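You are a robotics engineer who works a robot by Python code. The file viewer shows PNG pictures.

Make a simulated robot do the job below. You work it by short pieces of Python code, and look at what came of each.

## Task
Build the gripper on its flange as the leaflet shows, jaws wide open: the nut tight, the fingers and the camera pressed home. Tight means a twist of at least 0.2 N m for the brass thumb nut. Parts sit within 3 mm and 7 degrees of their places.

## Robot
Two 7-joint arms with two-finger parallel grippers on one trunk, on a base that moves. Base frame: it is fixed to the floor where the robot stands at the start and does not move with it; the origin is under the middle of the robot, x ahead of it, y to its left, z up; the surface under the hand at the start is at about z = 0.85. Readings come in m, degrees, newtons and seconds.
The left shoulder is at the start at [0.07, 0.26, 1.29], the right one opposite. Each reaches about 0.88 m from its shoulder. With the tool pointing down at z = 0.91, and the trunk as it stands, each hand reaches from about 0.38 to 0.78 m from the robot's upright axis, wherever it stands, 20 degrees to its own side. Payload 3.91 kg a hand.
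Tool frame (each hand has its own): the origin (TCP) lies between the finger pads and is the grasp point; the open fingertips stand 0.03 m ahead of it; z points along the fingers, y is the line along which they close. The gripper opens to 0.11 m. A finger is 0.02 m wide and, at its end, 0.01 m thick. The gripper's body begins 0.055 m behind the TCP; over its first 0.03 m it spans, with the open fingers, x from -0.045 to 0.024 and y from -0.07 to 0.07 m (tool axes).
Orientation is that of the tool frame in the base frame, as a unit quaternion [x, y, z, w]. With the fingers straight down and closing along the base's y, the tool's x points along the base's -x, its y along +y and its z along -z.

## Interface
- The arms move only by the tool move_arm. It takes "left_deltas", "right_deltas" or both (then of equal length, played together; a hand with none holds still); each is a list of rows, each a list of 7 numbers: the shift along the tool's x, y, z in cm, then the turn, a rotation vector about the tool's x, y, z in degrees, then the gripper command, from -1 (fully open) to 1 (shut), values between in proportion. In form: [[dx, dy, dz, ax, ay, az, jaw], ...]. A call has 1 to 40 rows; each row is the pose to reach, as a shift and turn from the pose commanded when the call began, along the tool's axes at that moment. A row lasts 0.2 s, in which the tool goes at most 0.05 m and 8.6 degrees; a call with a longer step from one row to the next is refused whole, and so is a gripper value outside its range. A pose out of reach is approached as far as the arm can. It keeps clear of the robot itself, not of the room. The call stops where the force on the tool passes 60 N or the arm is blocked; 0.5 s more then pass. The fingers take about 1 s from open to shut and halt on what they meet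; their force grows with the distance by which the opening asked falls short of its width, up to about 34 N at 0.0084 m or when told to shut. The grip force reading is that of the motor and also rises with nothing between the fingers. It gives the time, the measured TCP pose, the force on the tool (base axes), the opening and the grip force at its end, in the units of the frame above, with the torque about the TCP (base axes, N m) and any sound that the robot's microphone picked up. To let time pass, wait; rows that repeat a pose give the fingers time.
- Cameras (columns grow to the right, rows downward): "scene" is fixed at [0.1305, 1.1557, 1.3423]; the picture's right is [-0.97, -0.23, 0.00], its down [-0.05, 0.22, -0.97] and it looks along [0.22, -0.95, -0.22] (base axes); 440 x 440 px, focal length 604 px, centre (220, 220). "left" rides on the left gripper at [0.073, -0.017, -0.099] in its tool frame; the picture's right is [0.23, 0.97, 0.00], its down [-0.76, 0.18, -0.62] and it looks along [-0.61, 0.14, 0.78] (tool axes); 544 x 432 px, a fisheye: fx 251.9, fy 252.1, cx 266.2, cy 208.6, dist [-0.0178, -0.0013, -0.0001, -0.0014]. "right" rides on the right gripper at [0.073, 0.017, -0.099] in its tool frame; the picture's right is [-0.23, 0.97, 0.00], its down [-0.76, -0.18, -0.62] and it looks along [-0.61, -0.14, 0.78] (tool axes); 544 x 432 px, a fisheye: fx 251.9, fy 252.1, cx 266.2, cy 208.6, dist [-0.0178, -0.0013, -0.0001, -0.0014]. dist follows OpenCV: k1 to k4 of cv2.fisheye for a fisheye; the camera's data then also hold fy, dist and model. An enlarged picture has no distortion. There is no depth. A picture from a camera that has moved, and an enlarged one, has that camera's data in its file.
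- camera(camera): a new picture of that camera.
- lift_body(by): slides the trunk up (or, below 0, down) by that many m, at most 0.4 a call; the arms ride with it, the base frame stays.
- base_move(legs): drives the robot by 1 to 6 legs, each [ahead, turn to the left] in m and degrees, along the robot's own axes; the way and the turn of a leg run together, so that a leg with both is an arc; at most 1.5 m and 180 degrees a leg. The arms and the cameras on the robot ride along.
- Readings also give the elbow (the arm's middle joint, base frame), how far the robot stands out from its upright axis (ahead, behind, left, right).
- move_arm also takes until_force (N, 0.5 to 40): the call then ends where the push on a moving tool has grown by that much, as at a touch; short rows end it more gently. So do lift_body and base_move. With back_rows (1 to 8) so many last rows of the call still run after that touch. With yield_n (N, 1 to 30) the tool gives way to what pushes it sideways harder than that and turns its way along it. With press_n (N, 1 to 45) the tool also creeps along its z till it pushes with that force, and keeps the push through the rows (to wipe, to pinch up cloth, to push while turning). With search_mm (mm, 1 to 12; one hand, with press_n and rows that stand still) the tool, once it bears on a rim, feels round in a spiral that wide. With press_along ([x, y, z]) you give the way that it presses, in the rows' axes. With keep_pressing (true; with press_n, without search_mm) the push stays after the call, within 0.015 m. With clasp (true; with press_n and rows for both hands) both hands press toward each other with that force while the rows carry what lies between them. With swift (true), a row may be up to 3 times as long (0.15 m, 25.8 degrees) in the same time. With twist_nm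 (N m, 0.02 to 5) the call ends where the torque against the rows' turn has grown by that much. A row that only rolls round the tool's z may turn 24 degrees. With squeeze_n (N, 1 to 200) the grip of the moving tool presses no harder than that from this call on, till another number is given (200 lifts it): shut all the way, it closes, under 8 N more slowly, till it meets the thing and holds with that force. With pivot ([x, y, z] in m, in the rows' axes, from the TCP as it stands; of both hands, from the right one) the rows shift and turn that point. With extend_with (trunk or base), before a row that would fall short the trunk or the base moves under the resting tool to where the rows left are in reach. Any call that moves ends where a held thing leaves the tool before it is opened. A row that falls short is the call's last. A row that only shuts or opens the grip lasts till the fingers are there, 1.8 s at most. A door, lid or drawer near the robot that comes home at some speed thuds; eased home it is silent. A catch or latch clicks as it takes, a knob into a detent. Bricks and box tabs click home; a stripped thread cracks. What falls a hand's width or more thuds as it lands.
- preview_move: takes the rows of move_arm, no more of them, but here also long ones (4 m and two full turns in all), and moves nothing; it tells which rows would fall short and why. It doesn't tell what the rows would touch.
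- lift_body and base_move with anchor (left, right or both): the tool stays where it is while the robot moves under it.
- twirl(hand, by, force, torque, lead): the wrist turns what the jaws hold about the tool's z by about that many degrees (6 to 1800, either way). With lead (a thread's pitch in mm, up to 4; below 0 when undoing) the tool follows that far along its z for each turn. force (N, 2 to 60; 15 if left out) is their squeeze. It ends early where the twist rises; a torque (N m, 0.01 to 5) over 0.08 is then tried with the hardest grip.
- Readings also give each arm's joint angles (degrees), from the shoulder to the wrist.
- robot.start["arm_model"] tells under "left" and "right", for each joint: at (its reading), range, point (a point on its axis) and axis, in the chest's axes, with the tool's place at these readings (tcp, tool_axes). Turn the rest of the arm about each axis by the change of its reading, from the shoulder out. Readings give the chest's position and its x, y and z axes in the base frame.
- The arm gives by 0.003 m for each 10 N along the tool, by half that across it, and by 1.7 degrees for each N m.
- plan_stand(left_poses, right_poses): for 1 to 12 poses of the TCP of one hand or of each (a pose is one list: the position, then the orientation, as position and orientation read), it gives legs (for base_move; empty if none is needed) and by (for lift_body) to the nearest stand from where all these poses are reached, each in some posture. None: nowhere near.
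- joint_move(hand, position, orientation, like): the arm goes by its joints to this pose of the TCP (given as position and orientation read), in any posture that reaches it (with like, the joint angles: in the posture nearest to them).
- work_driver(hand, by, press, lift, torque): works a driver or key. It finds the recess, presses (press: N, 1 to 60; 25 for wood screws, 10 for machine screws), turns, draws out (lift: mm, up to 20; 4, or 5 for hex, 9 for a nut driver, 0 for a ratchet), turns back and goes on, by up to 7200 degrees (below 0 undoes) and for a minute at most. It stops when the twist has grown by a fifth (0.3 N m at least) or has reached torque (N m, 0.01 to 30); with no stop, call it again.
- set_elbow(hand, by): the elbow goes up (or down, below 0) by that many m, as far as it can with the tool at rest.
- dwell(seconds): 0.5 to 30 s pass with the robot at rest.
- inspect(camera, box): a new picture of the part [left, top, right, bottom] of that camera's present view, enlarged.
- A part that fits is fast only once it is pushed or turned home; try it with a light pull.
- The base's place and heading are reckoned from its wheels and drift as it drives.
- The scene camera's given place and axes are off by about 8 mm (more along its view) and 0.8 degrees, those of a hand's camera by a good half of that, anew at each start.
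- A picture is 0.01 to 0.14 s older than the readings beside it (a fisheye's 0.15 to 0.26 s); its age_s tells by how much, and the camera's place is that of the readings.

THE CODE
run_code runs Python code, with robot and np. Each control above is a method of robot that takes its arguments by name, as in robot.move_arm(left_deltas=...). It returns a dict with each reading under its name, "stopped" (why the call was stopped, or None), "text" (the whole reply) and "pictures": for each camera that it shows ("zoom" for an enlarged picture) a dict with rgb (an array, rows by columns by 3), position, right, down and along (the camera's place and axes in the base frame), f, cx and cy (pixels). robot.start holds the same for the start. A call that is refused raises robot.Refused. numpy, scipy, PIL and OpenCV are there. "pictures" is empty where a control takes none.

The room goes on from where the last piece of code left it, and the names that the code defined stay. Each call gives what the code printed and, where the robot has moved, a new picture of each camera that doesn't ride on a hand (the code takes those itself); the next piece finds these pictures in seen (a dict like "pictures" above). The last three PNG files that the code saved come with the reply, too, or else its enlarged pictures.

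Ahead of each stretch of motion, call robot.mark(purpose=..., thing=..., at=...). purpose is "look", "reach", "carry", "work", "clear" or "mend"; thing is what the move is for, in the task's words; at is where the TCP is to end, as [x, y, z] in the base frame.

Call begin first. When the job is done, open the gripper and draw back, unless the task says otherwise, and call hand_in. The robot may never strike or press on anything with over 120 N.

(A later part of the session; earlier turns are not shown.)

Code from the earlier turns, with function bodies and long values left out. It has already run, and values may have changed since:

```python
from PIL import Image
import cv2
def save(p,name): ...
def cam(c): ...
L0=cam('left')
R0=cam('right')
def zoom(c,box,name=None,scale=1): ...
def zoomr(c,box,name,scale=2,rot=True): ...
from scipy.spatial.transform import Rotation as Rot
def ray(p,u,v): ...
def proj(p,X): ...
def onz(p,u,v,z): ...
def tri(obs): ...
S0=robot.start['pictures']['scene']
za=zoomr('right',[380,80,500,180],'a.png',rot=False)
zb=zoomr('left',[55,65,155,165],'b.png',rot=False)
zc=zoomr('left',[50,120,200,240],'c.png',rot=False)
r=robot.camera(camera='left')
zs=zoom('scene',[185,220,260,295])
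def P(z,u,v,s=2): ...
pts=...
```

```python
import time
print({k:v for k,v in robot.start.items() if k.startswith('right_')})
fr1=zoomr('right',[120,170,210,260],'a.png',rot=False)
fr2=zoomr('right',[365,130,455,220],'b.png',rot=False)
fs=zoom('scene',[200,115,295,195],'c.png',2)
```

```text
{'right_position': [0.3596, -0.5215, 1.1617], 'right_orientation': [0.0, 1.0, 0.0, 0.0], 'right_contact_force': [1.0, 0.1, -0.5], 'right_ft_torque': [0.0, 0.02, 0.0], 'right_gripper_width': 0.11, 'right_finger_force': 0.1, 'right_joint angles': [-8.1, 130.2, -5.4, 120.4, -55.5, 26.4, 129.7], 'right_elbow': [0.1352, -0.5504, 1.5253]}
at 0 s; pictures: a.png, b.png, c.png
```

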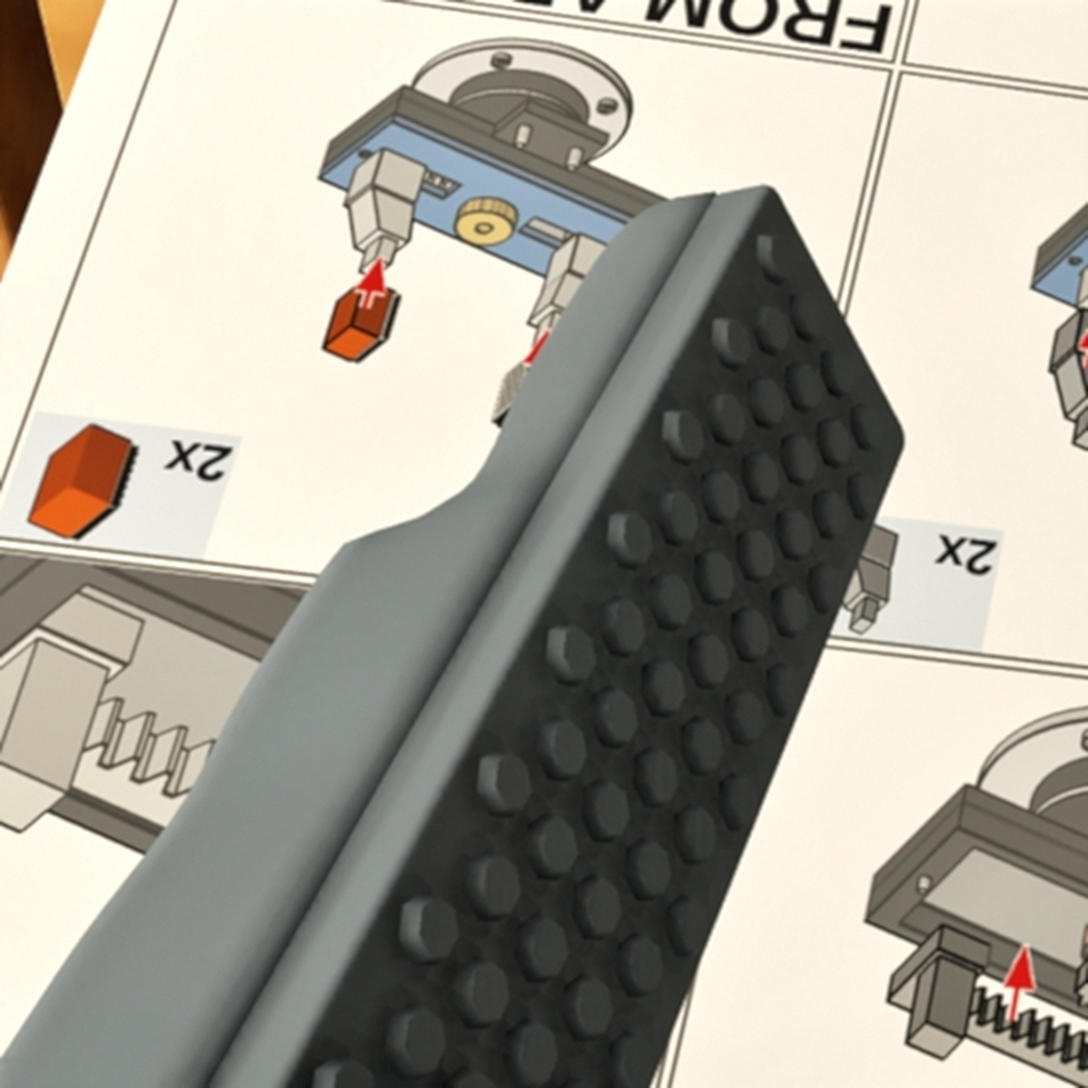

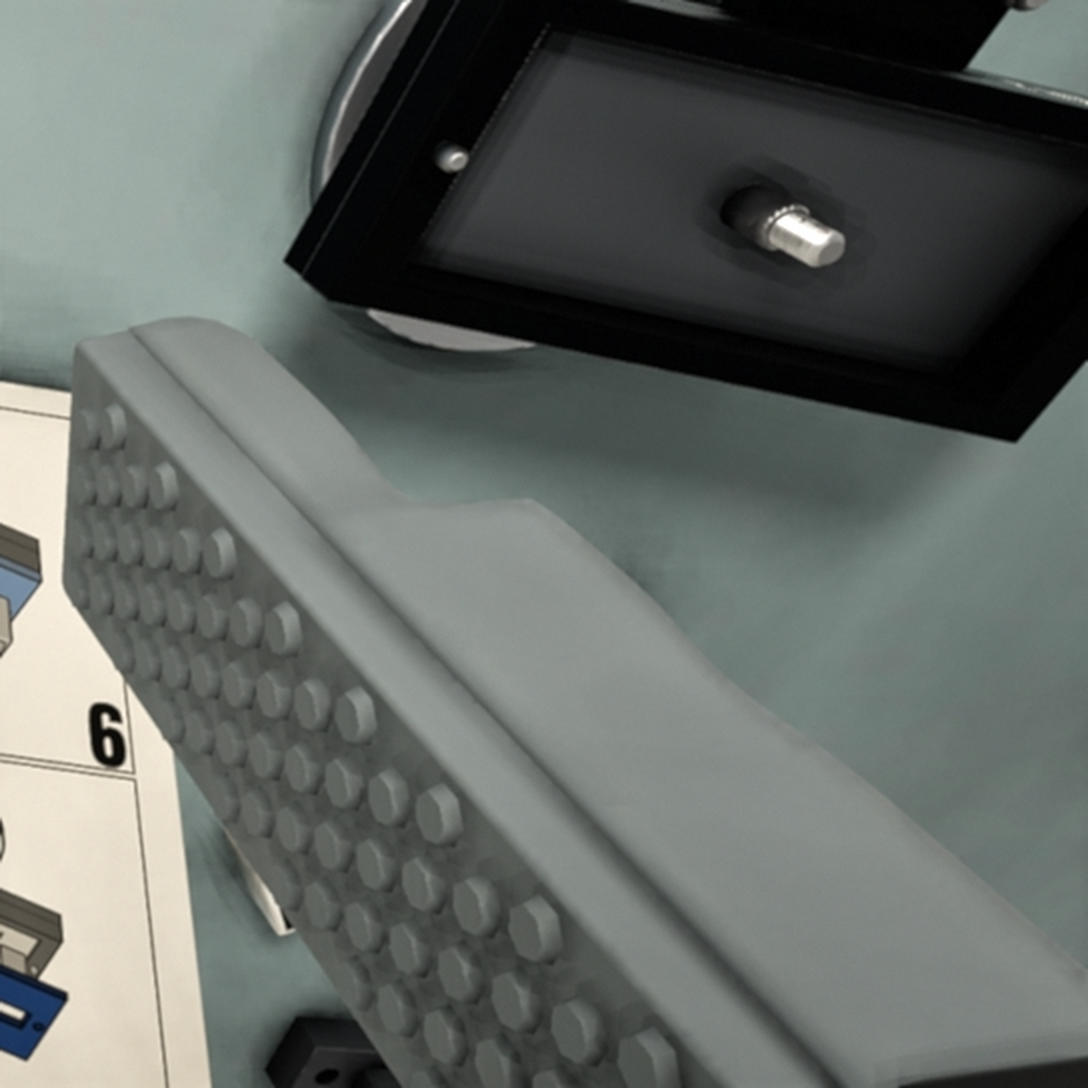

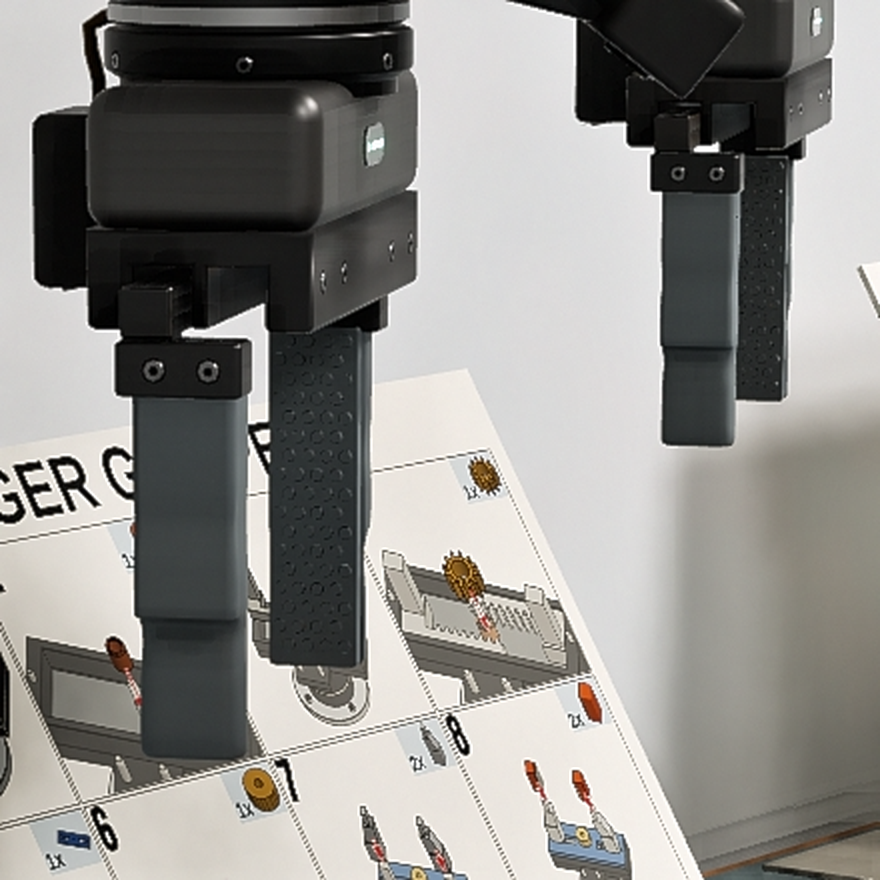

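```python
from scipy.optimize import least_squares
from PIL import ImageDraw
def orth(M):
    U,s,Vt=np.linalg.svd(M); return U@Vt
NOM={'right':(orth(np.array([[-0.2275,0.9738,-0.0005],[-0.7618,-0.1786,-0.6227],[-0.6065,-0.1408,0.7825]]).T),np.array([0.0727,0.0172,-0.0986])),
     'left':(orth(np.array([[0.2275,0.9738,0.0005],[-0.7618,0.1786,-0.6227],[-0.6065,0.1408,0.7825]]).T),np.array([0.0727,-0.0172,-0.0986]))}
CAL={'right':np.zeros(6),'left':np.zeros(6),'scene':np.zeros(6)}
def camR(p): return orth(np.array([p['right'],p['down'],p['along']]).T)
def setpose(p,R,t):
    q=dict(p); q['position']=np.array(t); q['right'],q['down'],q['along']=R[:,0],R[:,1],R[:,2]; return q
def toolpose(p,c):
    Rn,tn=NOM[c]; Rt=camR(p)@Rn.T; return Rt,np.array(p['position'])-Rt@tn
def intool(p,c,cal=None):
    cal=CAL[c] if cal is None else cal
    Rn,tn=NOM[c]; return setpose(p,Rot.from_rotvec(cal[3:]).as_matrix()@Rn,tn+cal[:3])
def inworld(p,c,cal=None,tp=None):
    cal=CAL[c] if cal is None else cal
    if c=='scene': return setpose(p,Rot.from_rotvec(cal[3:]).as_matrix()@camR(p),np.array(p['position'])+cal[:3])
    Rt,t=toolpose(p,c) if tp is None else tp
    q=intool(p,c,cal); return setpose(p,Rt@camR(q),t+Rt@q['position'])
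def rect(p,O,ex,ey,w,h,res=1e-4):
    nx=int(round(w/res));ny=int(round(h/res))
    a,b=np.meshgrid((np.arange(nx)+.5)*res-w/2,(np.arange(ny)+.5)*res-h/2)
    X=np.array(O)+a[...,None]*np.array(ex)+b[...,None]*np.array(ey)
    uv=proj(p,X.reshape(-1,3)).reshape(ny,nx,2).astype(np.float32)-0.5
    return cv2.remap(p['rgb'],uv[...,0],uv[...,1],cv2.INTER_CUBIC)
def boxfor(c,X,half,tool=False,ref=None):
    p=ref
    uv=proj(p,X)[0]; return [uv[0]-half,uv[1]-half,uv[0]+half,uv[1]+half]
print(fr1['f'],fr2['f'])
A=rect(intool(fr1,'right'),[0,-0.055,0.005],[1,0,0],[0,0,1],0.04,0.07,7e-5)
B=rect(intool(fr2,'right'),[0,0.055,0.005],[1,0,0],[0,0,1],0.04,0.07,7e-5)
im=np.hstack([A,B]).astype(float); im=np.clip((im/255)**0.7*330,0,255).astype(np.uint8)
Image.fromarray(im).save('a.png'); print(A.shape)
```

```text
1220.0 939.3
(1000, 571, 3)
at 0 s; pictures: a.png
```

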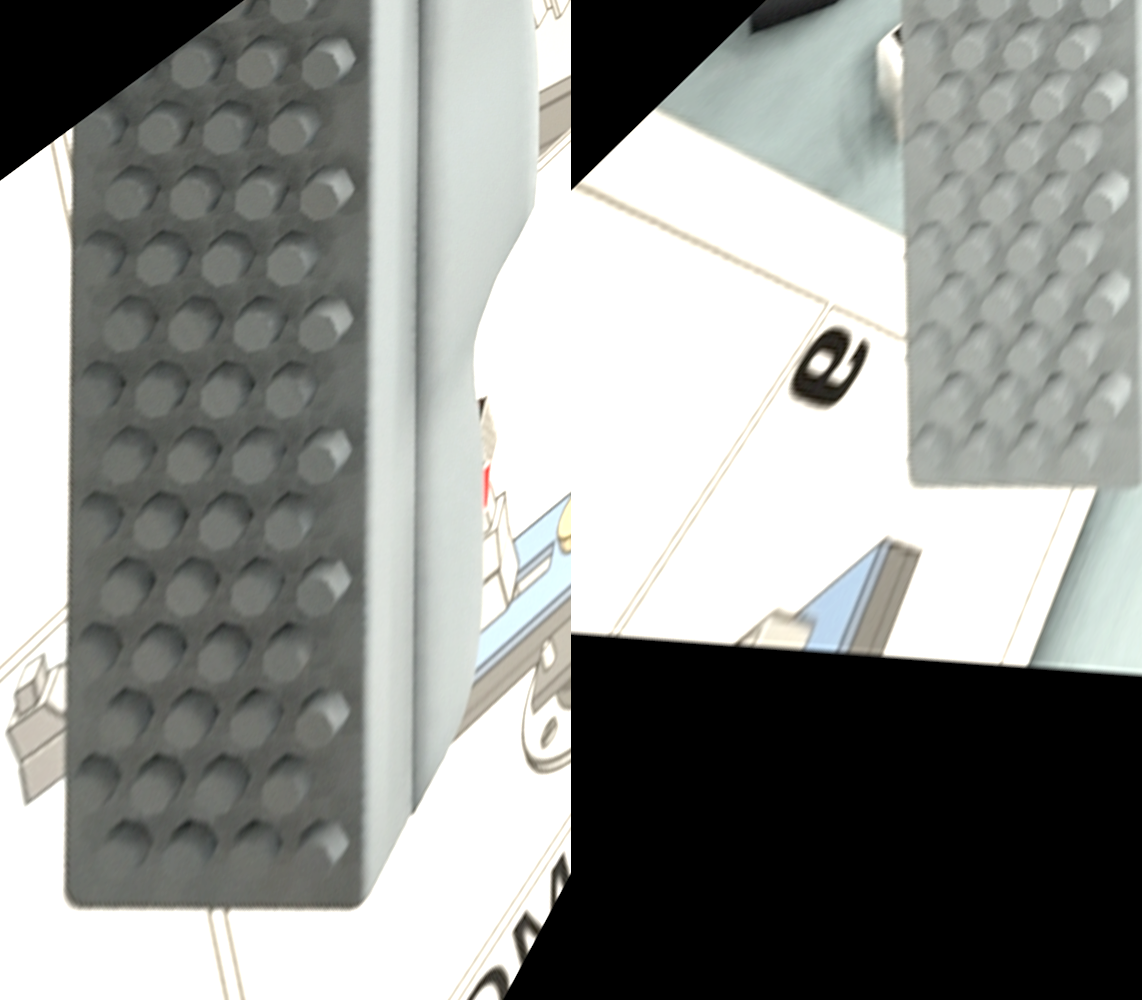

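```python
def unrect(p,O,ex,ey,w,h,res,px,py):
    X=np.array(O)+(px*res-w/2)*np.array(ex)+(py*res-h/2)*np.array(ey); return proj(p,X)[0]
obsA=[];obsB=[]
rowsA={0:(853,[125,190,255,320]),2:(722,[126,190,255,321]),4:(591,[127,191,256,322]),6:(460,[127,192,257,322]),8:(329,[128,193,258,323]),10:(198,[129,194,259,324])}
pA=intool(fr1,'right',np.zeros(6));pB=intool(fr2,'right',np.zeros(6))
for j,(y,xs) in rowsA.items():
    for i,x in enumerate(xs): obsA.append((j,2*i+1,unrect(pA,[0,-0.055,0.005],[1,0,0],[0,0,1],0.04,0.07,7e-5,x,y)))
rowsB={1:(403,[951,1000,1051,1102]),3:(303,[949,999,1050,1101]),5:(201,[947,998,1049,1100]),7:(100,[945,996,1047,1098])}
for j,(y,xs) in rowsB.items():
    for i,x in enumerate(xs): obsB.append((j,2*i+1,unrect(pB,[0,0.055,0.005],[1,0,0],[0,0,1],0.04,0.07,7e-5,x-571,y)))
tipA=[unrect(pA,[0,-0.055,0.005],[1,0,0],[0,0,1],0.04,0.07,7e-5,x,908) for x in (100,330)]
tipB=[unrect(pB,[0,0.055,0.005],[1,0,0],[0,0,1],0.04,0.07,7e-5,x-571,486) for x in (940,1110)]
def resid(x):
    cal=x[:6];dx,dz,z0=x[6:9]
    a=intool(fr1,'right',cal);b=intool(fr2,'right',cal);r=[]
    for j,i,uv in obsA: r+=list(proj(a,[(i-3.5)*dx,-0.055,z0-j*dz])[0]-uv)
    for j,i,uv in obsB: r+=list(proj(b,[(i-3.5)*dx,0.055,z0-j*dz])[0]-uv)
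    for p,T,y in((a,tipA,-0.0553),(b,tipB,0.0553)):
        for uv in T:
            o,d=ray(p,*uv);X=o+d*(y-o[1])/d[1]; r.append((X[2]-0.03)*3000)
    r+=list(cal[:3]/0.004)+list(cal[3:]/0.008)
    return np.array(r)
s=least_squares(resid,np.r_[np.zeros(6),0.002,0.004,0.027],x_scale=0.001)
print(s.x*1000,np.std(s.fun)); print(np.sqrt(np.diag(np.linalg.inv(s.jac.T@s.jac)))*1000)
CAL['right']=s.x[:6].copy()
fr1=zoom('right',[110,165,220,275]);fr2=zoom('right',[360,130,480,250])
A=rect(intool(fr1,'right'),[0,-0.055,0.0],[1,0,0],[0,0,1],0.03,0.07,5e-5)
B=rect(intool(fr2,'right'),[0,0.055,0.0],[1,0,0],[0,0,1],0.03,0.07,5e-5)
def stretch(im,lo,hi): return np.clip((im.astype(float)-lo)/(hi-lo)*255,0,255).astype(np.uint8)
im=Image.fromarray(np.hstack([stretch(A,20,90),stretch(B,70,160)]));d=ImageDraw.Draw(im)
dx,dz,z0=s.x[6:9]
for j in range(16):
    for i in range(8):
        off=0 if (i+j)%2==1 else 600
        u=((i-3.5)*dx+0.015)/5e-5+off;v=(z0-j*dz+0.035)/5e-5
        d.ellipse([u-2,v-2,u+2,v+2],fill='red')
for off in(0,600):
    d.rectangle([off+100,0,off+500,1300],outline='yellow')
im.save('a.png')
```

```text
[-0.8375 -5.296   7.9944  7.7566 -1.611  -0.7891  2.0805  4.1634 26.2119] 0.3739080055997913
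[0.191  0.3039 0.2327 1.6693 2.0466 1.2879 0.0093 0.0102 0.1812]
at 0 s; pictures: a.png
```

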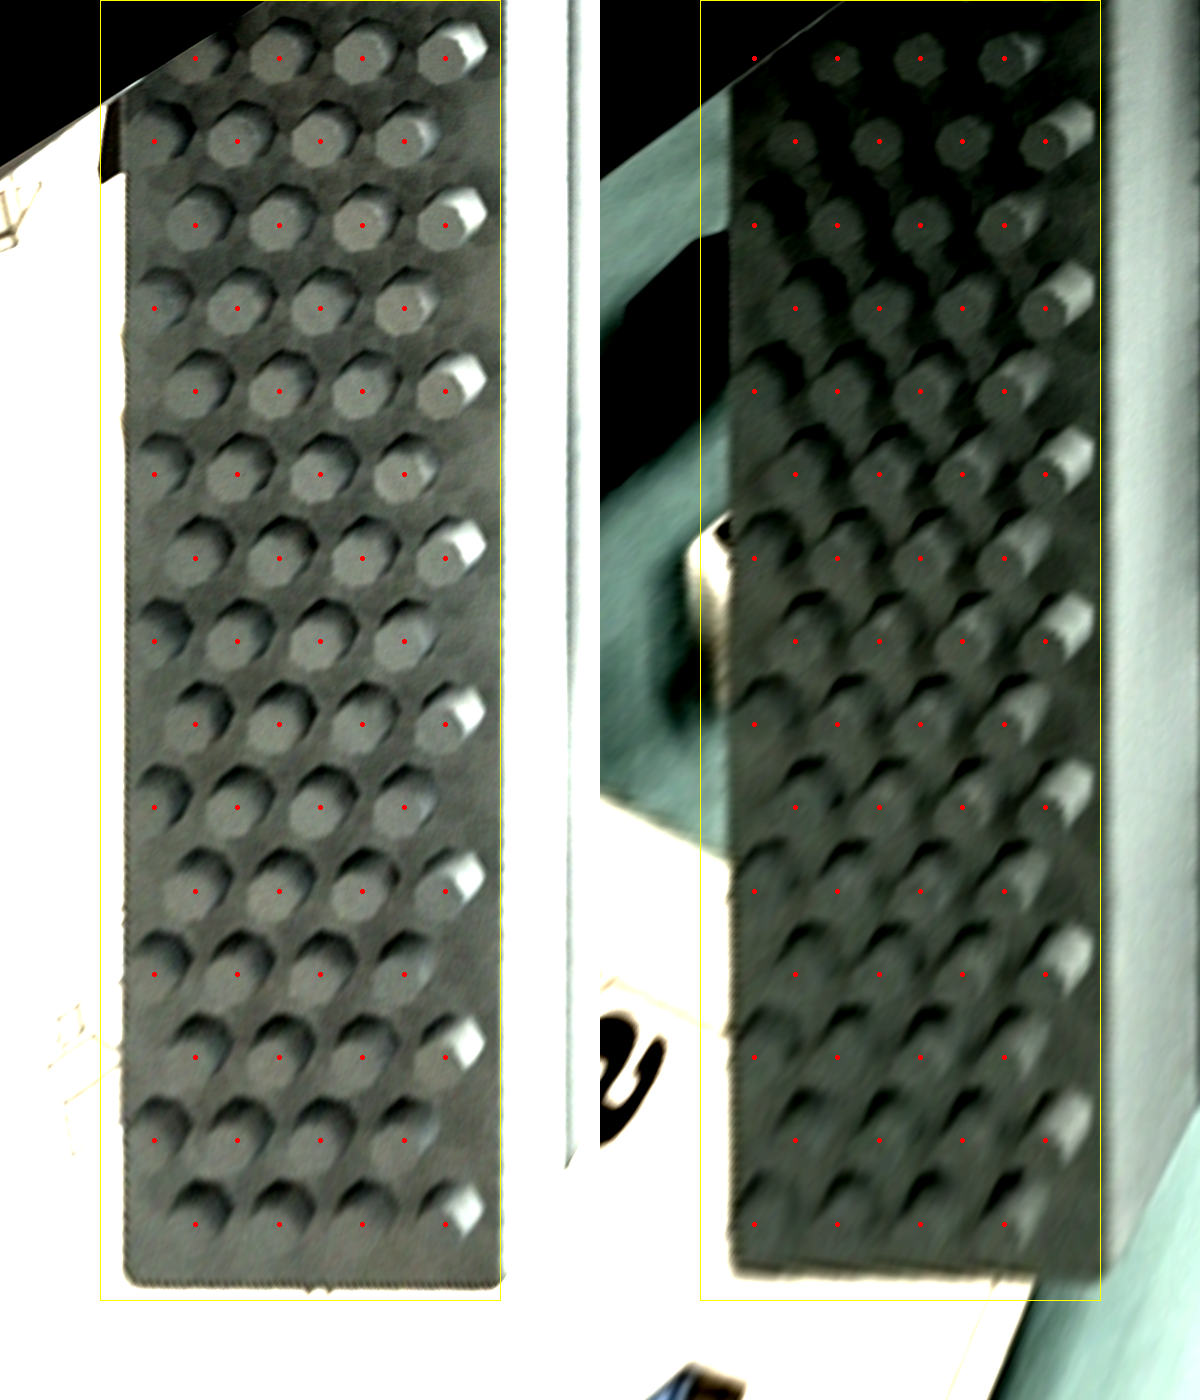

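```python
fl1=zoom('left',[90,125,205,240]);fl2=zoom('left',[330,170,440,280])
A=rect(intool(fl1,'left'),[0,-0.055,0.005],[1,0,0],[0,0,1],0.04,0.07,7e-5)
B=rect(intool(fl2,'left'),[0,0.055,0.005],[1,0,0],[0,0,1],0.04,0.07,7e-5)
Image.fromarray(np.hstack([stretch(A,20,130),stretch(B,20,130)])).save('a.png')
```

```text
at 0 s; pictures: a.png
```

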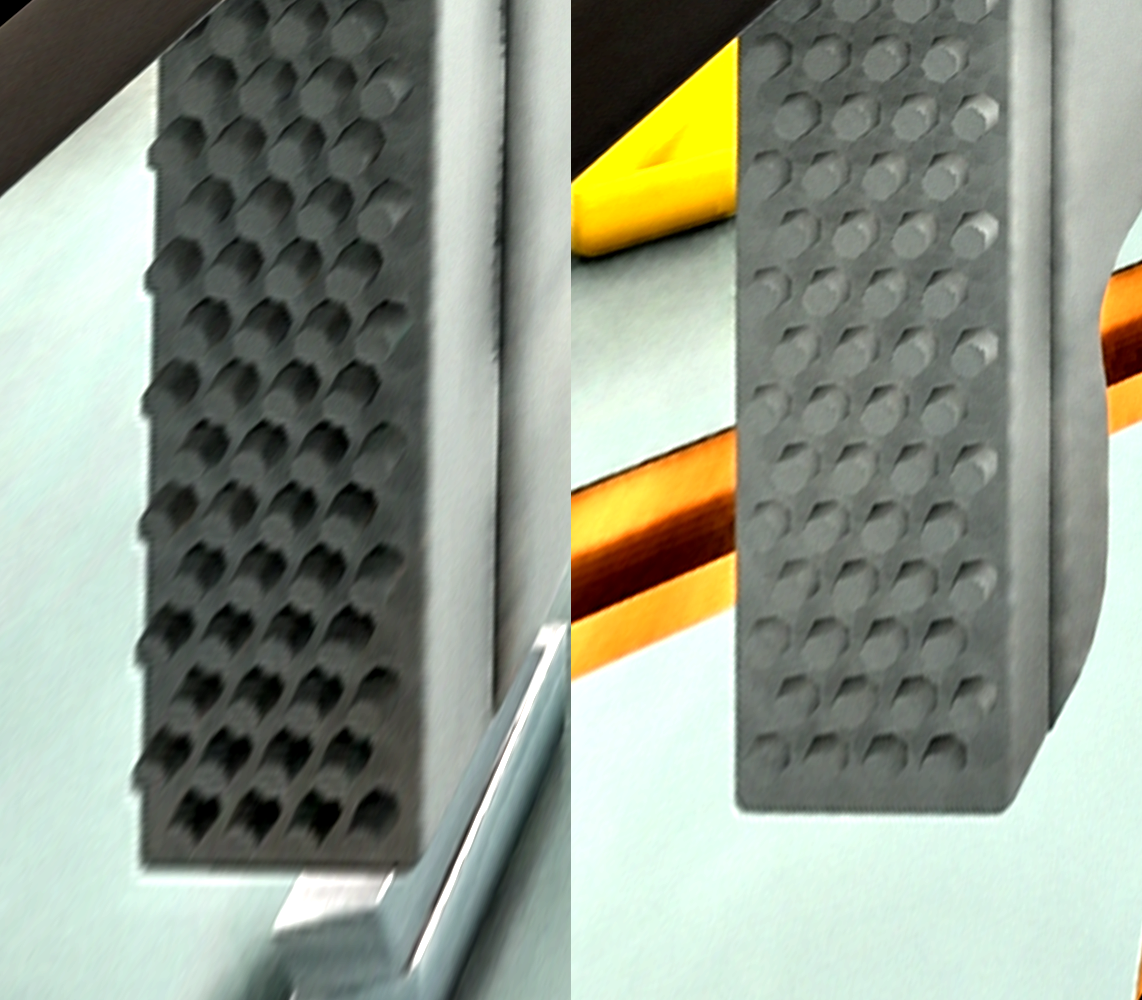

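```python
DOT={'right':(fr1,fr2)}
pA_R,pB_R=pA,pB
DOTOBS={'right':dict(pA=pA,pB=pB,A=obsA,B=obsB,tA=tipA,tB=tipB)}
pA=intool(fl1,'left',np.zeros(6));pB=intool(fl2,'left',np.zeros(6))
ua=lambda x,y:unrect(pA,[0,-0.055,0.005],[1,0,0],[0,0,1],0.04,0.07,7e-5,x,y)
ub=lambda x,y:unrect(pB,[0,0.055,0.005],[1,0,0],[0,0,1],0.04,0.07,7e-5,x-571,y)
rA={12:(97,[204,262,322,381]),10:(218,[201,259,319,378]),8:(340,[197,256,316,374]),6:(462,[194,253,312,371]),4:(585,[190,250,309,368]),2:(708,[187,247,306,365])}
rB={11:(120,[793,852,911,971]),9:(238,[792,851,911,971]),7:(354,[792,851,910,970]),5:(470,[791,851,910,970]),3:(587,[791,850,910,970])}
DOTOBS['left']=dict(pA=pA,pB=pB,A=[(j,2*i+1,ua(x,y)) for j,(y,xs) in rA.items() for i,x in enumerate(xs)],B=[(j,2*i+1,ub(x,y)) for j,(y,xs) in rB.items() for i,x in enumerate(xs)],tA=[ua(170,864),ua(280,865)],tB=[ub(770,811),ub(980,812)])
def dotres(c,cal,g,yd=0.055,ztip=0.03):
    dx,dz,z0=g; D=DOTOBS[c]
    a=intool(D['pA'],c,cal);b=intool(D['pB'],c,cal);r=[]
    r.append((proj(a,[[(i-3.5)*dx,-yd,ztip-z0-j*dz] for j,i,uv in D['A']])-np.array([o[2] for o in D['A']])).ravel())
    r.append((proj(b,[[(i-3.5)*dx,yd,ztip-z0-j*dz] for j,i,uv in D['B']])-np.array([o[2] for o in D['B']])).ravel())
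    for p,T,y in((a,D['tA'],-yd-0.0006),(b,D['tB'],yd+0.0006)):
        for uv in T:
            o,d=ray(p,*uv);X=o+d*(y-o[1])/d[1]; r.append([(X[2]-ztip)*3000])
    return np.concatenate(r)
for c in('left','right'):
    s=least_squares(lambda x:np.r_[dotres(c,x[:6],x[6:9]),x[:3]/0.004,x[3:6]/0.008],np.r_[np.zeros(6),0.002,0.004,0.003],x_scale=0.001)
    print(c,s.x*1000,np.std(s.fun)); CAL[c]=s.x[:6].copy()
for n,o in pts.items():
    print(n,tri([P(inworld(o[1][0],'right'),*o[1][1:]),P(inworld(o[2][0],'left'),*o[2][1:])]))
```

```text
left [-1.1149 -0.1504 -0.3664  6.4712 10.4653 -1.4387  2.053   4.1319  4.5936] 0.4988206618256212
right [-0.855  -5.3831  7.2851  7.2371 -1.3469 -1.14    2.0803  4.1645  4.4596] 0.34571098393822086
stud (array([ 0.4643, -0.2678,  0.9298]), [np.float64(0.001244215198314087), np.float64(0.0012442151983142941)])
pinL (array([ 0.4918, -0.2062,  0.9231]), [np.float64(0.0014488848406385736), np.float64(0.001448884840638433)])
pinR (array([ 0.4366, -0.3288,  0.9231]), [np.float64(0.0011144216238749942), np.float64(0.0011144216238751419)])
cpL (array([ 0.4315, -0.2377,  0.9177]), [np.float64(0.0010328537525340056), np.float64(0.001032853752533939)])
cpR (array([ 0.42  , -0.2631,  0.9181]), [np.float64(0.0012395191270965751), np.float64(0.0012395191270966072)])
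cFL (array([ 0.4658, -0.191 ,  0.918 ]), [np.float64(0.0042061685279753454), np.float64(0.004206168527975336)])
cBL (array([ 0.5186, -0.2133,  0.9189]), [np.float64(0.0011196816895021606), np.float64(0.0011196816895022157)])
cFR (array([ 0.4088, -0.3258,  0.913 ]), [np.float64(0.0009105886145999075), np.float64(0.0009105886145998616)])
at 0 s; pictures: none, as the robot has not moved
```

```python
zr_cov=zoomr('right',[240,25,360,145],'a.png',rot=False)
zr_rk2=zoomr('right',[115,20,205,110],'b.png',rot=False)
zs_cov=zoom('scene',[245,220,320,295])
zs_pin=zoom('scene',[295,200,370,275])
zs_far=zoom('scene',[75,225,150,300]); zs_mid=zoom('scene',[135,230,210,305])
zl_cov=zoomr('left',[10,20,100,110],'c.png',rot=False)
```

```text
at 0 s; pictures: a.png, b.png, c.png
```

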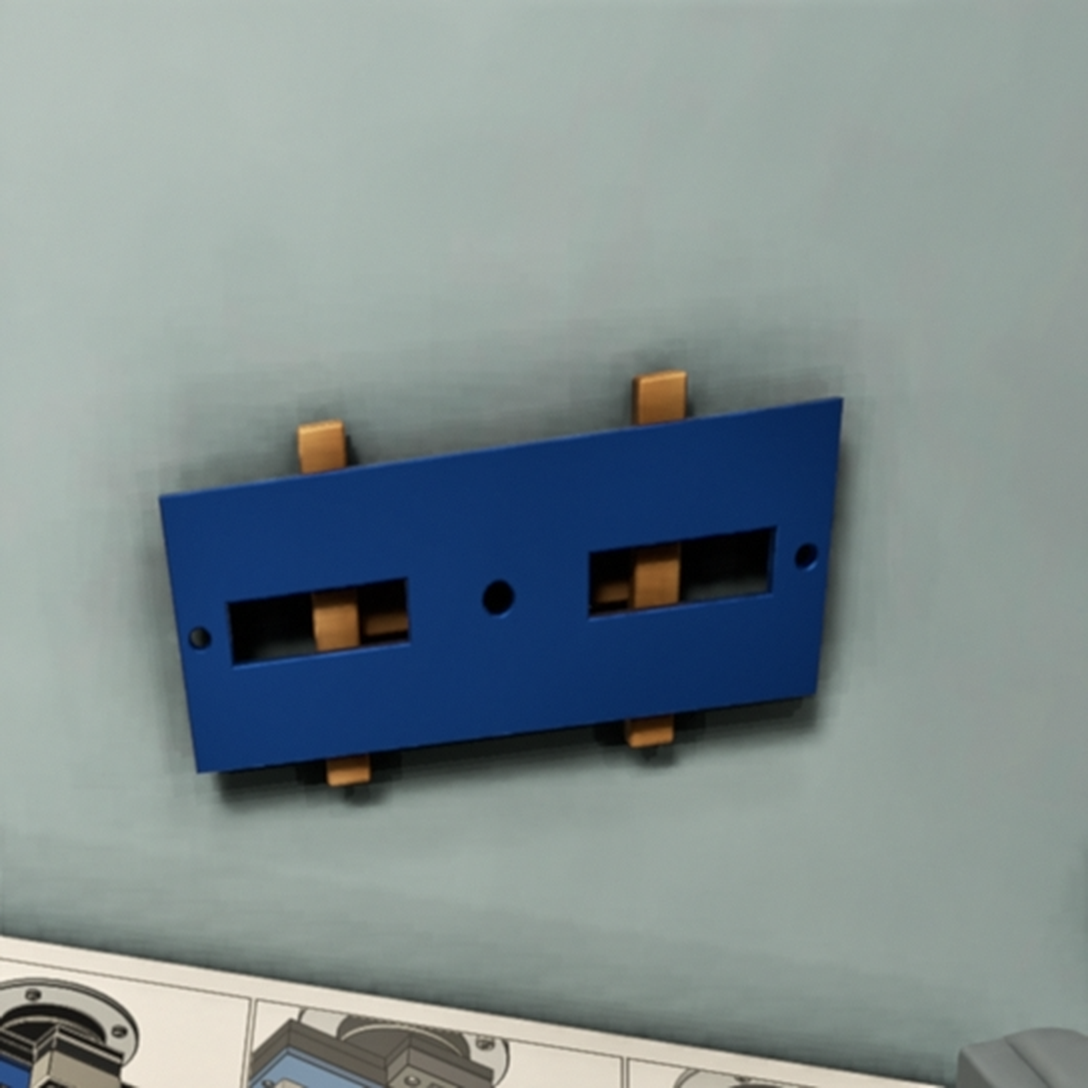

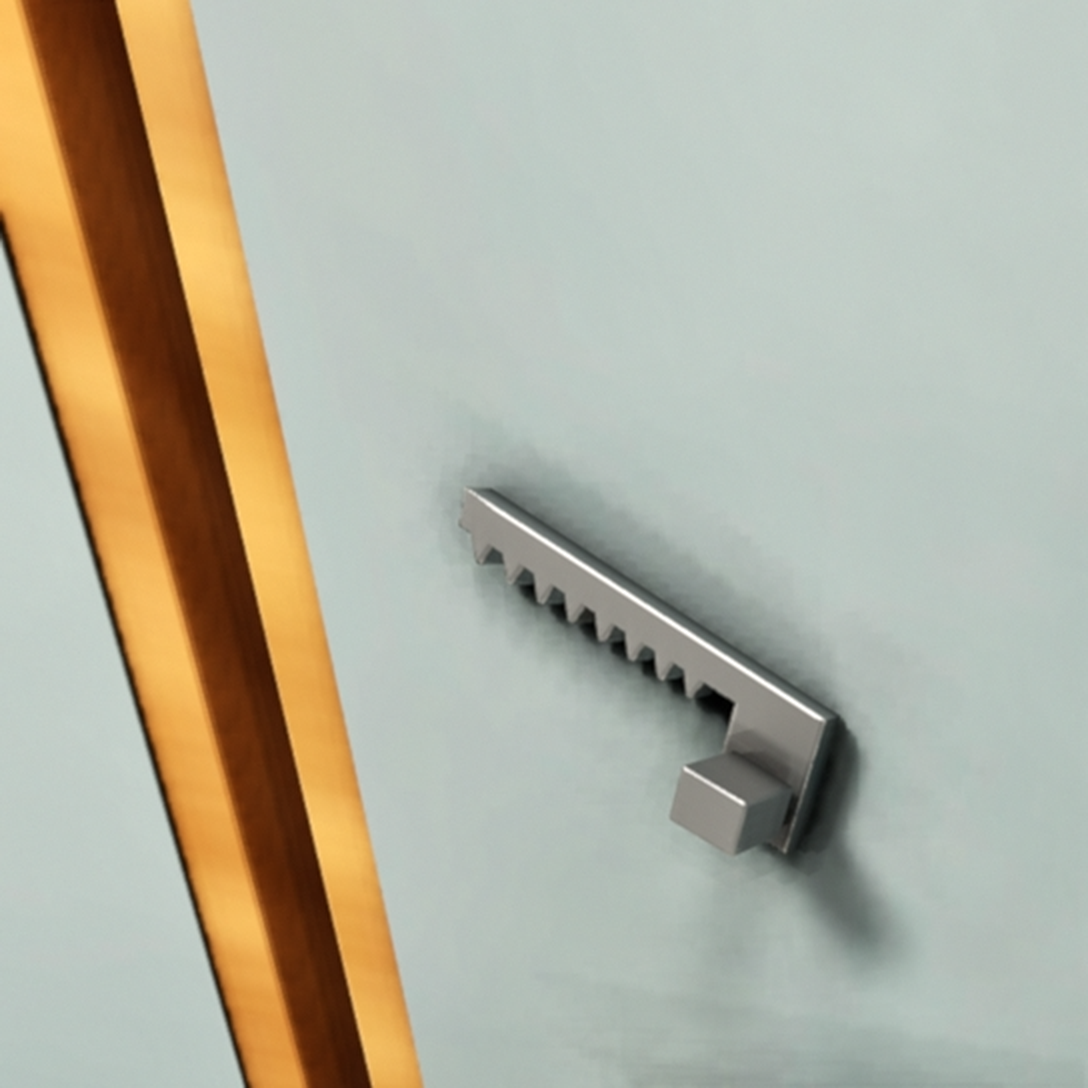

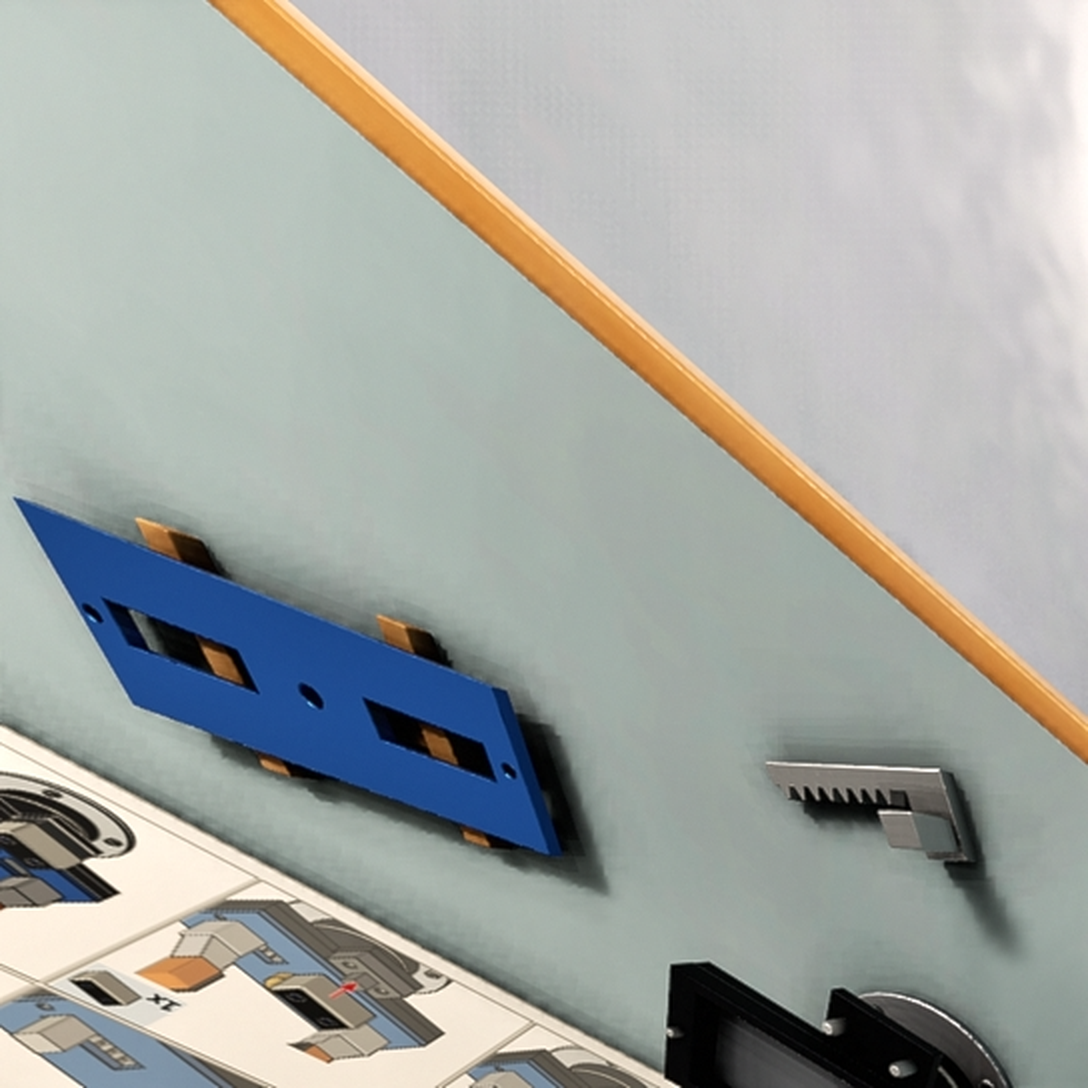

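```python
OBS=[]  # (cam, frame, pic, name, u, v, sigma)
def add(c,fr,pic,d,s=2,sig=0.8):
    meta={k:v for k,v in pic.items() if k!='rgb'}
    for n,(u,v) in d.items(): OBS.append((c,fr,meta,n,u/s,v/s,sig))
for n,o in pts.items():
    if n=='cFL': o=o[:2]
    for (pic,u,v),c in zip(o,('scene','right','left')): add(c,c+'0',pic,{n:(u,v)},sig=1.2)
add('right','right0',zr_cov,dict(vFR=(160,496),vFL=(843,397),vBL=(816,696),vBR=(197,773),vhR=(199,637),vhC=(499,597),vhL=(806,556)))
add('left','left0',zl_cov,dict(vFR=(14,497),vFL=(494,687),vBL=(549,855),vBR=(133,704),vhR=(93,613),vhC=(311,696),vhL=(509,771)))
add('scene','scene0',zs_cov,dict(vFR=(545,285),vFL=(407,443),vBL=(170,420),vBR=(327,266),vhR=(429,278),vhC=(363,349),vhL=(293,425),r1a=(371,706),r1b=(350,593),r1p=(263,553),r2p=(688,75),r2a=(714,204)))
add('right','right0',za,dict(r1a=(461,154),r1b=(196,281),r1p=(493,247),fAtop=(709,714)))
add('left','left0',zb,dict(r1a=(797,56),r1b=(487,44),r1p=(728,163.5)))
add('right','right0',zr_rk2,dict(r2p=(707.5,811.5),r2a=(826,722)))
add('left','left0',zc,dict(bush=(408,666)))
add('scene','scene0',zs_mid,dict(bush=(201,275),fAtop=(656,421)))
LEVEL=[['vFR','vFL','vBL','vBR','vhR','vhC','vhL'],['pinL','pinR'],['cpL','cpR'],['cFL','cBL','cFR'],['r1a','r1b','r2a'],['r1p','r2p']]
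TOOLOBS=[('left','left0',fs,[0,-0.0556,0.03],313/2,664/2),('right','right0',fs,[0,0.064,0.03],697/2,445/2)]
G=np.array([0.00208,0.00416,0.0045]); PT={}; FR={}
def BA(verbose=True,ztip_sig=0.0005):
    global G
    names=sorted({o[3] for o in OBS}); frames=sorted({o[1] for o in OBS if o[0]!='scene'})
    tp0={}
    for o in OBS:
        if o[0]!='scene' and o[1] not in tp0: tp0[o[1]]=toolpose(o[2],o[0])
    for n in names:
        if n not in PT: PT[n]=tri([(inworld(o[2],o[0]),o[4],o[5]) for o in OBS if o[3]==n])[0]
    groups={}
    for o in OBS: groups.setdefault(id(o[2]),[]).append(o)
    ni={n:i for i,n in enumerate(names)}
    def unpack(x):
        cal=dict(right=x[:6],left=x[6:12],scene=x[12:18]); g=x[18:21]; yd,zt=x[21:23]
        f=x[23:23+6*len(frames)].reshape(-1,6); X=x[23+6*len(frames):].reshape(-1,3)
        tp={k:(Rot.from_rotvec(f[i,3:]).as_matrix()@tp0[k][0],tp0[k][1]+f[i,:3]) for i,k in enumerate(frames)}
        return cal,g,yd,zt,f,X,tp
    def res(x):
        cal,g,yd,zt,f,X,tp=unpack(x); r=[]
        for os_ in groups.values():
            c,fr,meta=os_[0][:3]
            p=inworld(meta,c,cal[c],tp.get(fr))
            r.append(((proj(p,X[[ni[o[3]] for o in os_]])-np.array([o[4:6] for o in os_]))/np.array([o[6] for o in os_])[:,None]).ravel())
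        for c,fr,pic,Xt,u,v in TOOLOBS:
            r.append((proj(inworld(pic,'scene',cal['scene']),tp[fr][1]+tp[fr][0]@(np.array(Xt)+[0,0,zt-0.03]))[0]-[u,v])/1.5)
        for c in('left','right'):
            r.append(dotres(c,cal[c],g,yd,zt)/1.2); r+= [cal[c][:3]/0.004,cal[c][3:]/0.008]
        r+=[cal['scene'][:3]/0.008,cal['scene'][3:]/0.014,[(yd-0.055)/0.0005,(zt-0.03)/ztip_sig,(2*g[0]-g[1])/1e-5]]
        r+=[f[:,:3].ravel()/0.0005,f[:,3:].ravel()/0.001]
        for L in LEVEL:
            z=X[[ni[n] for n in L if n in ni],2]
            if len(z)>1: r.append((z-z.mean())/0.0002)
        return np.concatenate(r)
    x0=np.r_[CAL['right'],CAL['left'],CAL['scene'],G,0.055,0.03,np.zeros(6*len(frames)),np.concatenate([PT[n] for n in names])]
    s=least_squares(res,x0,x_scale=0.001,loss='soft_l1',f_scale=2.0,max_nfev=30)
    cal,g,yd,zt,f,X,tp=unpack(s.x); G=g.copy()
    for c in cal: CAL[c]=cal[c].copy()
    for n in names: PT[n]=X[ni[n]].copy()
    FR.update(tp)
    if verbose:
        sd=np.sqrt(np.diag(np.linalg.inv(s.jac.T@s.jac)))
        for i,c in enumerate(('right','left','scene')): print(c,cal[c]*1000,'+-',sd[6*i:6*i+6]*1000)
        print('g',g*1000,yd,zt,'rms',np.std(s.fun)); print({k:np.round(f[i]*1000,2) for i,k in enumerate(frames)})
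        for o in OBS:
            e=proj(inworld(o[2],o[0],None,tp.get(o[1])),PT[o[3]])[0]-o[4:6]
            if np.linalg.norm(e)>2*o[6]: print('  big',o[1],o[3],e)
BA()
for n in PT: print(n,PT[n])
```

```text
right [-0.3456 -5.2185  5.9391  7.4773  0.5264 -0.901 ] +- [0.413  0.2813 0.7641 1.4358 1.8006 1.101 ]
left [-0.2468 -0.3327 -1.661   6.4975  8.9375 -1.5981] +- [0.4095 0.2237 0.8003 1.0379 1.9757 0.9212]
scene [  6.0683  -8.1461 -12.3397   4.2548   0.8798   1.4192] +- [2.1975 3.3871 2.0231 0.9768 2.4104 1.3316]
g [2.095  4.1926 4.5192] 0.05553997361363835 0.029912424513375346 rms 0.6232722803171475
{'left0': array([ 0.38,  0.05,  0.19, -0.3 , -0.57,  0.52]), 'right0': array([-0.41, -0.03, -0.15, -0.48,  1.06,  0.36])}
  big right0 cFR [7.7364 5.5938]
bush [ 0.6865 -0.3797  0.8599]
cBL [ 0.5181 -0.2134  0.9191]
cFL [ 0.4673 -0.1912  0.9191]
cFR [ 0.4091 -0.3231  0.9189]
cpL [ 0.431  -0.2379  0.9194]
cpR [ 0.4194 -0.2633  0.9195]
fAtop [ 0.5019 -0.1239  0.9153]
pinL [ 0.4911 -0.2064  0.9243]
pinR [ 0.4361 -0.329   0.9243]
r1a [ 0.3185 -0.229   0.8605]
r1b [ 0.3333 -0.3022  0.8605]
r1p [ 0.3416 -0.2327  0.8901]
r2a [ 0.2877 -0.6491  0.8606]
r2p [ 0.2967 -0.6707  0.89  ]
stud [ 0.4636 -0.2679  0.931 ]
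vBL [ 0.3899 -0.4058  0.8658]
vBR [ 0.3742 -0.5485  0.8658]
vFL [ 0.3342 -0.3995  0.8657]
vFR [ 0.319  -0.5421  0.8658]
vhC [ 0.3543 -0.474   0.8659]
vhL [ 0.3615 -0.4075  0.8658]
vhR [ 0.3471 -0.5408  0.8658]
at 0 s; pictures: none, as the robot has not moved
```

```python
OBS[:]=[o for o in OBS if not(o[1]=='right0' and o[3]=='cFR')]
BA(False)
ZT=0.8503
W=lambda p,c:inworld(p,c)
f=W(zs_far,'scene');m=W(zs_mid,'scene');pn=W(zs_pin,'scene')
def g2(p,u,v,z=ZT): return onz(p,u/2,v/2,z)
def height(p,base,u,v):
    o,d=ray(p,u/2,v/2); t=np.dot(base[:2]-o[:2],d[:2])/np.dot(d[:2],d[:2]); return (o+t*d)[2]-ZT
for n,p,L in [('tip1',f,[(165,573),(228,577),(275,552)]),('tip2',f,[(636,366),(668,384),(746,373)]),('brk',f,[(444,516),(520,528),(647,477)]),('fingB',f,[(310,440),(338,420)]),('cam',m,[(203,466),(306,466)]),('fingA',m,[(602,744),(708,748),(731,714)]),('stand',m,[(269,267),(697,357)]),('nut',m,[(396,532)]),('pinion',pn,[(641,577)])]:
    print(n,[g2(p,*a) for a in L])
print('h tip1',height(f,g2(f,228,577),224,440),'tip2',height(f,g2(f,668,384),665,252),'brk',height(f,g2(f,520,528),520,472),'fingB',height(f,g2(f,310,440),303,330),height(f,g2(f,310,440),240,152),'cam',height(m,g2(m,203,466),203,362),'fA',height(m,g2(m,708,748),708,628),height(m,g2(m,708,748),694,510),height(m,g2(m,708,748),684,424))
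print('nut',height(m,g2(m,396,532),396,463),'pinion',height(pn,g2(pn,641,577),641,533))
s0=W(S0,'scene')
print('leaflet base', onz(s0,207,252.5,ZT), onz(s0,288.5,232,ZT))
l0=W(L0,'left');r0=W(R0,'right')
print('leaf corners via right', onz(r0,148,116,ZT+0.003), onz(r0,371,147,ZT+0.003))
print('edge',[onz(l0,u,v,ZT) for u,v in [(135,2),(250,62),(330,128),(395,185)]],[onz(s0,u,v,ZT) for u,v in [(115,377),(200,335),(381,243)]])
print('top corner', tri([(s0,166.7,161.3),(l0,8,258)]))
```

```text
tip1 [array([ 0.7929, -0.2013,  0.8503]), array([ 0.7784, -0.2018,  0.8503]), array([ 0.7758, -0.2203,  0.8503])]
tip2 [array([ 0.7518, -0.3721,  0.8503]), array([ 0.7389, -0.3597,  0.8503]), array([ 0.7242, -0.3724,  0.8503])]
brk [array([ 0.7501, -0.2526,  0.8503]), array([ 0.7303, -0.2482,  0.8503]), array([ 0.7168, -0.2898,  0.8503])]
fingB [array([ 0.8027, -0.2992,  0.8503]), array([ 0.8029, -0.3152,  0.8503])]
cam [array([ 0.6479, -0.2695,  0.8503]), array([ 0.6257, -0.2746,  0.8503])]
fingA [array([ 0.5121, -0.1181,  0.8503]), array([ 0.4912, -0.1205,  0.8503]), array([ 0.492 , -0.1404,  0.8503])]
stand [array([ 0.6848, -0.4226,  0.8503]), array([ 0.5636, -0.3736,  0.8503])]
nut [array([ 0.5921, -0.235 ,  0.8503])]
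pinion [array([ 0.1547, -0.5823,  0.8503])]
h tip1 0.030812553521622266 tip2 0.03224739977543267 brk 0.01287308698938805 fingB 0.02628154236248148 0.06904741214856058 cam 0.0239230099894866 fA 0.024737684882618738 0.04891283304448646 0.06641074762180421
nut 0.015471899609632245 pinion 0.011244364384250582
leaflet base [ 0.5494 -0.4563  0.8503] [ 0.3518 -0.7453  0.8503]
leaf corners via right [ 0.3503 -0.7392  0.8533] [ 0.5011 -0.3648  0.8533]
edge [array([ 0.2618, -0.2462,  0.8503]), array([ 0.3513, -0.0317,  0.8503]), array([0.4285, 0.1261, 0.8503]), array([0.5021, 0.3091, 0.8503])] [array([0.5146, 0.2947, 0.8503]), array([0.4211, 0.0998, 0.8503]), array([ 0.0644, -0.6728,  0.8503])]
top corner (array([ 0.6523, -0.4223,  1.1115]), [np.float64(0.0010544019178854668), np.float64(0.0010544019178858437)])
at 0 s; pictures: none, as the robot has not moved
```

```python
R0t=np.diag([-1.,1,-1])
def Rz(d): return Rot.from_euler('z',d,degrees=True).as_matrix()
def Rtool(psi,tilt=0): 
    # tilt>0: wrist leans toward the tool's +x (camera side)
    return Rz(psi)@R0t@Rot.from_euler('y',-tilt,degrees=True).as_matrix()
CMD={'R':R0t.copy(),'t':np.array([0.3592,-0.5211,1.1619]),'jaw':-1.0}
def row(R,t,jaw):
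    return list(CMD['R'].T@(np.array(t)-CMD['t'])*100)+list(np.degrees(Rot.from_matrix(CMD['R'].T@R).as_rotvec()))+[float(jaw)]
def jw(w): return 1-2*w/0.11
print(Rtool(0,20)[:,2])
for name,t,R in [('bush',[0.6865,-0.3797,0.885],Rtool(-90,15)),('bush',[0.6865,-0.3797,0.885],Rtool(-70,15)),('bush0',[0.6865,-0.3797,0.885],Rtool(66,-15))]:
    r=robot.preview_move(right_deltas=[row(R,np.array(t)+[0,0,0.25],-1),row(R,t,-1)])
    print(name,{k:v for k,v in r.items() if k!='pictures'})
```

```text
[ 0.342   0.     -0.9397]
bush {'stopped': None, 'text': 'right hand would fall short: row 1, 2 (row 1: joint 5, 7 at its end (1 is at the shoulder); short by 0.195 m and 49.0 degrees; another posture of the arm reaches the last pose; with extend_with the robot looks for a place from which the rows are in reach)', 'right hand would fall short': 'row 1, 2 (row 1: joint 5, 7 at its end (1 is at the shoulder); short by 0.195 m and 49.0 degrees; another posture of the arm reaches the last pose; with extend_with the robot looks for a place from which the rows are in reach)'}
bush {'stopped': None, 'text': 'right hand would fall short: row 1, 2 (row 1: joint 5, 7 at its end (1 is at the shoulder); short by 0.141 m and 29.0 degrees; another posture of the arm reaches the last pose; with extend_with the robot looks for a place from which the rows are in reach)', 'right hand would fall short': 'row 1, 2 (row 1: joint 5, 7 at its end (1 is at the shoulder); short by 0.141 m and 29.0 degrees; another posture of the arm reaches the last pose; with extend_with the robot looks for a place from which the rows are in reach)'}
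bush0 {'stopped': None, 'text': 'right hand would fall short: row 1, 2 (row 1: joint 2, 5 at its end (1 is at the shoulder); short by 0.125 m and 23.0 degrees; another posture of the arm reaches the last pose; with extend_with the robot looks for a place from which the rows are in reach)', 'right hand would fall short': 'row 1, 2 (row 1: joint 2, 5 at its end (1 is at the shoulder); short by 0.125 m and 23.0 degrees; another posture of the arm reaches the last pose; with extend_with the robot looks for a place from which the rows are in reach)'}
at 0 s; pictures: scene
```

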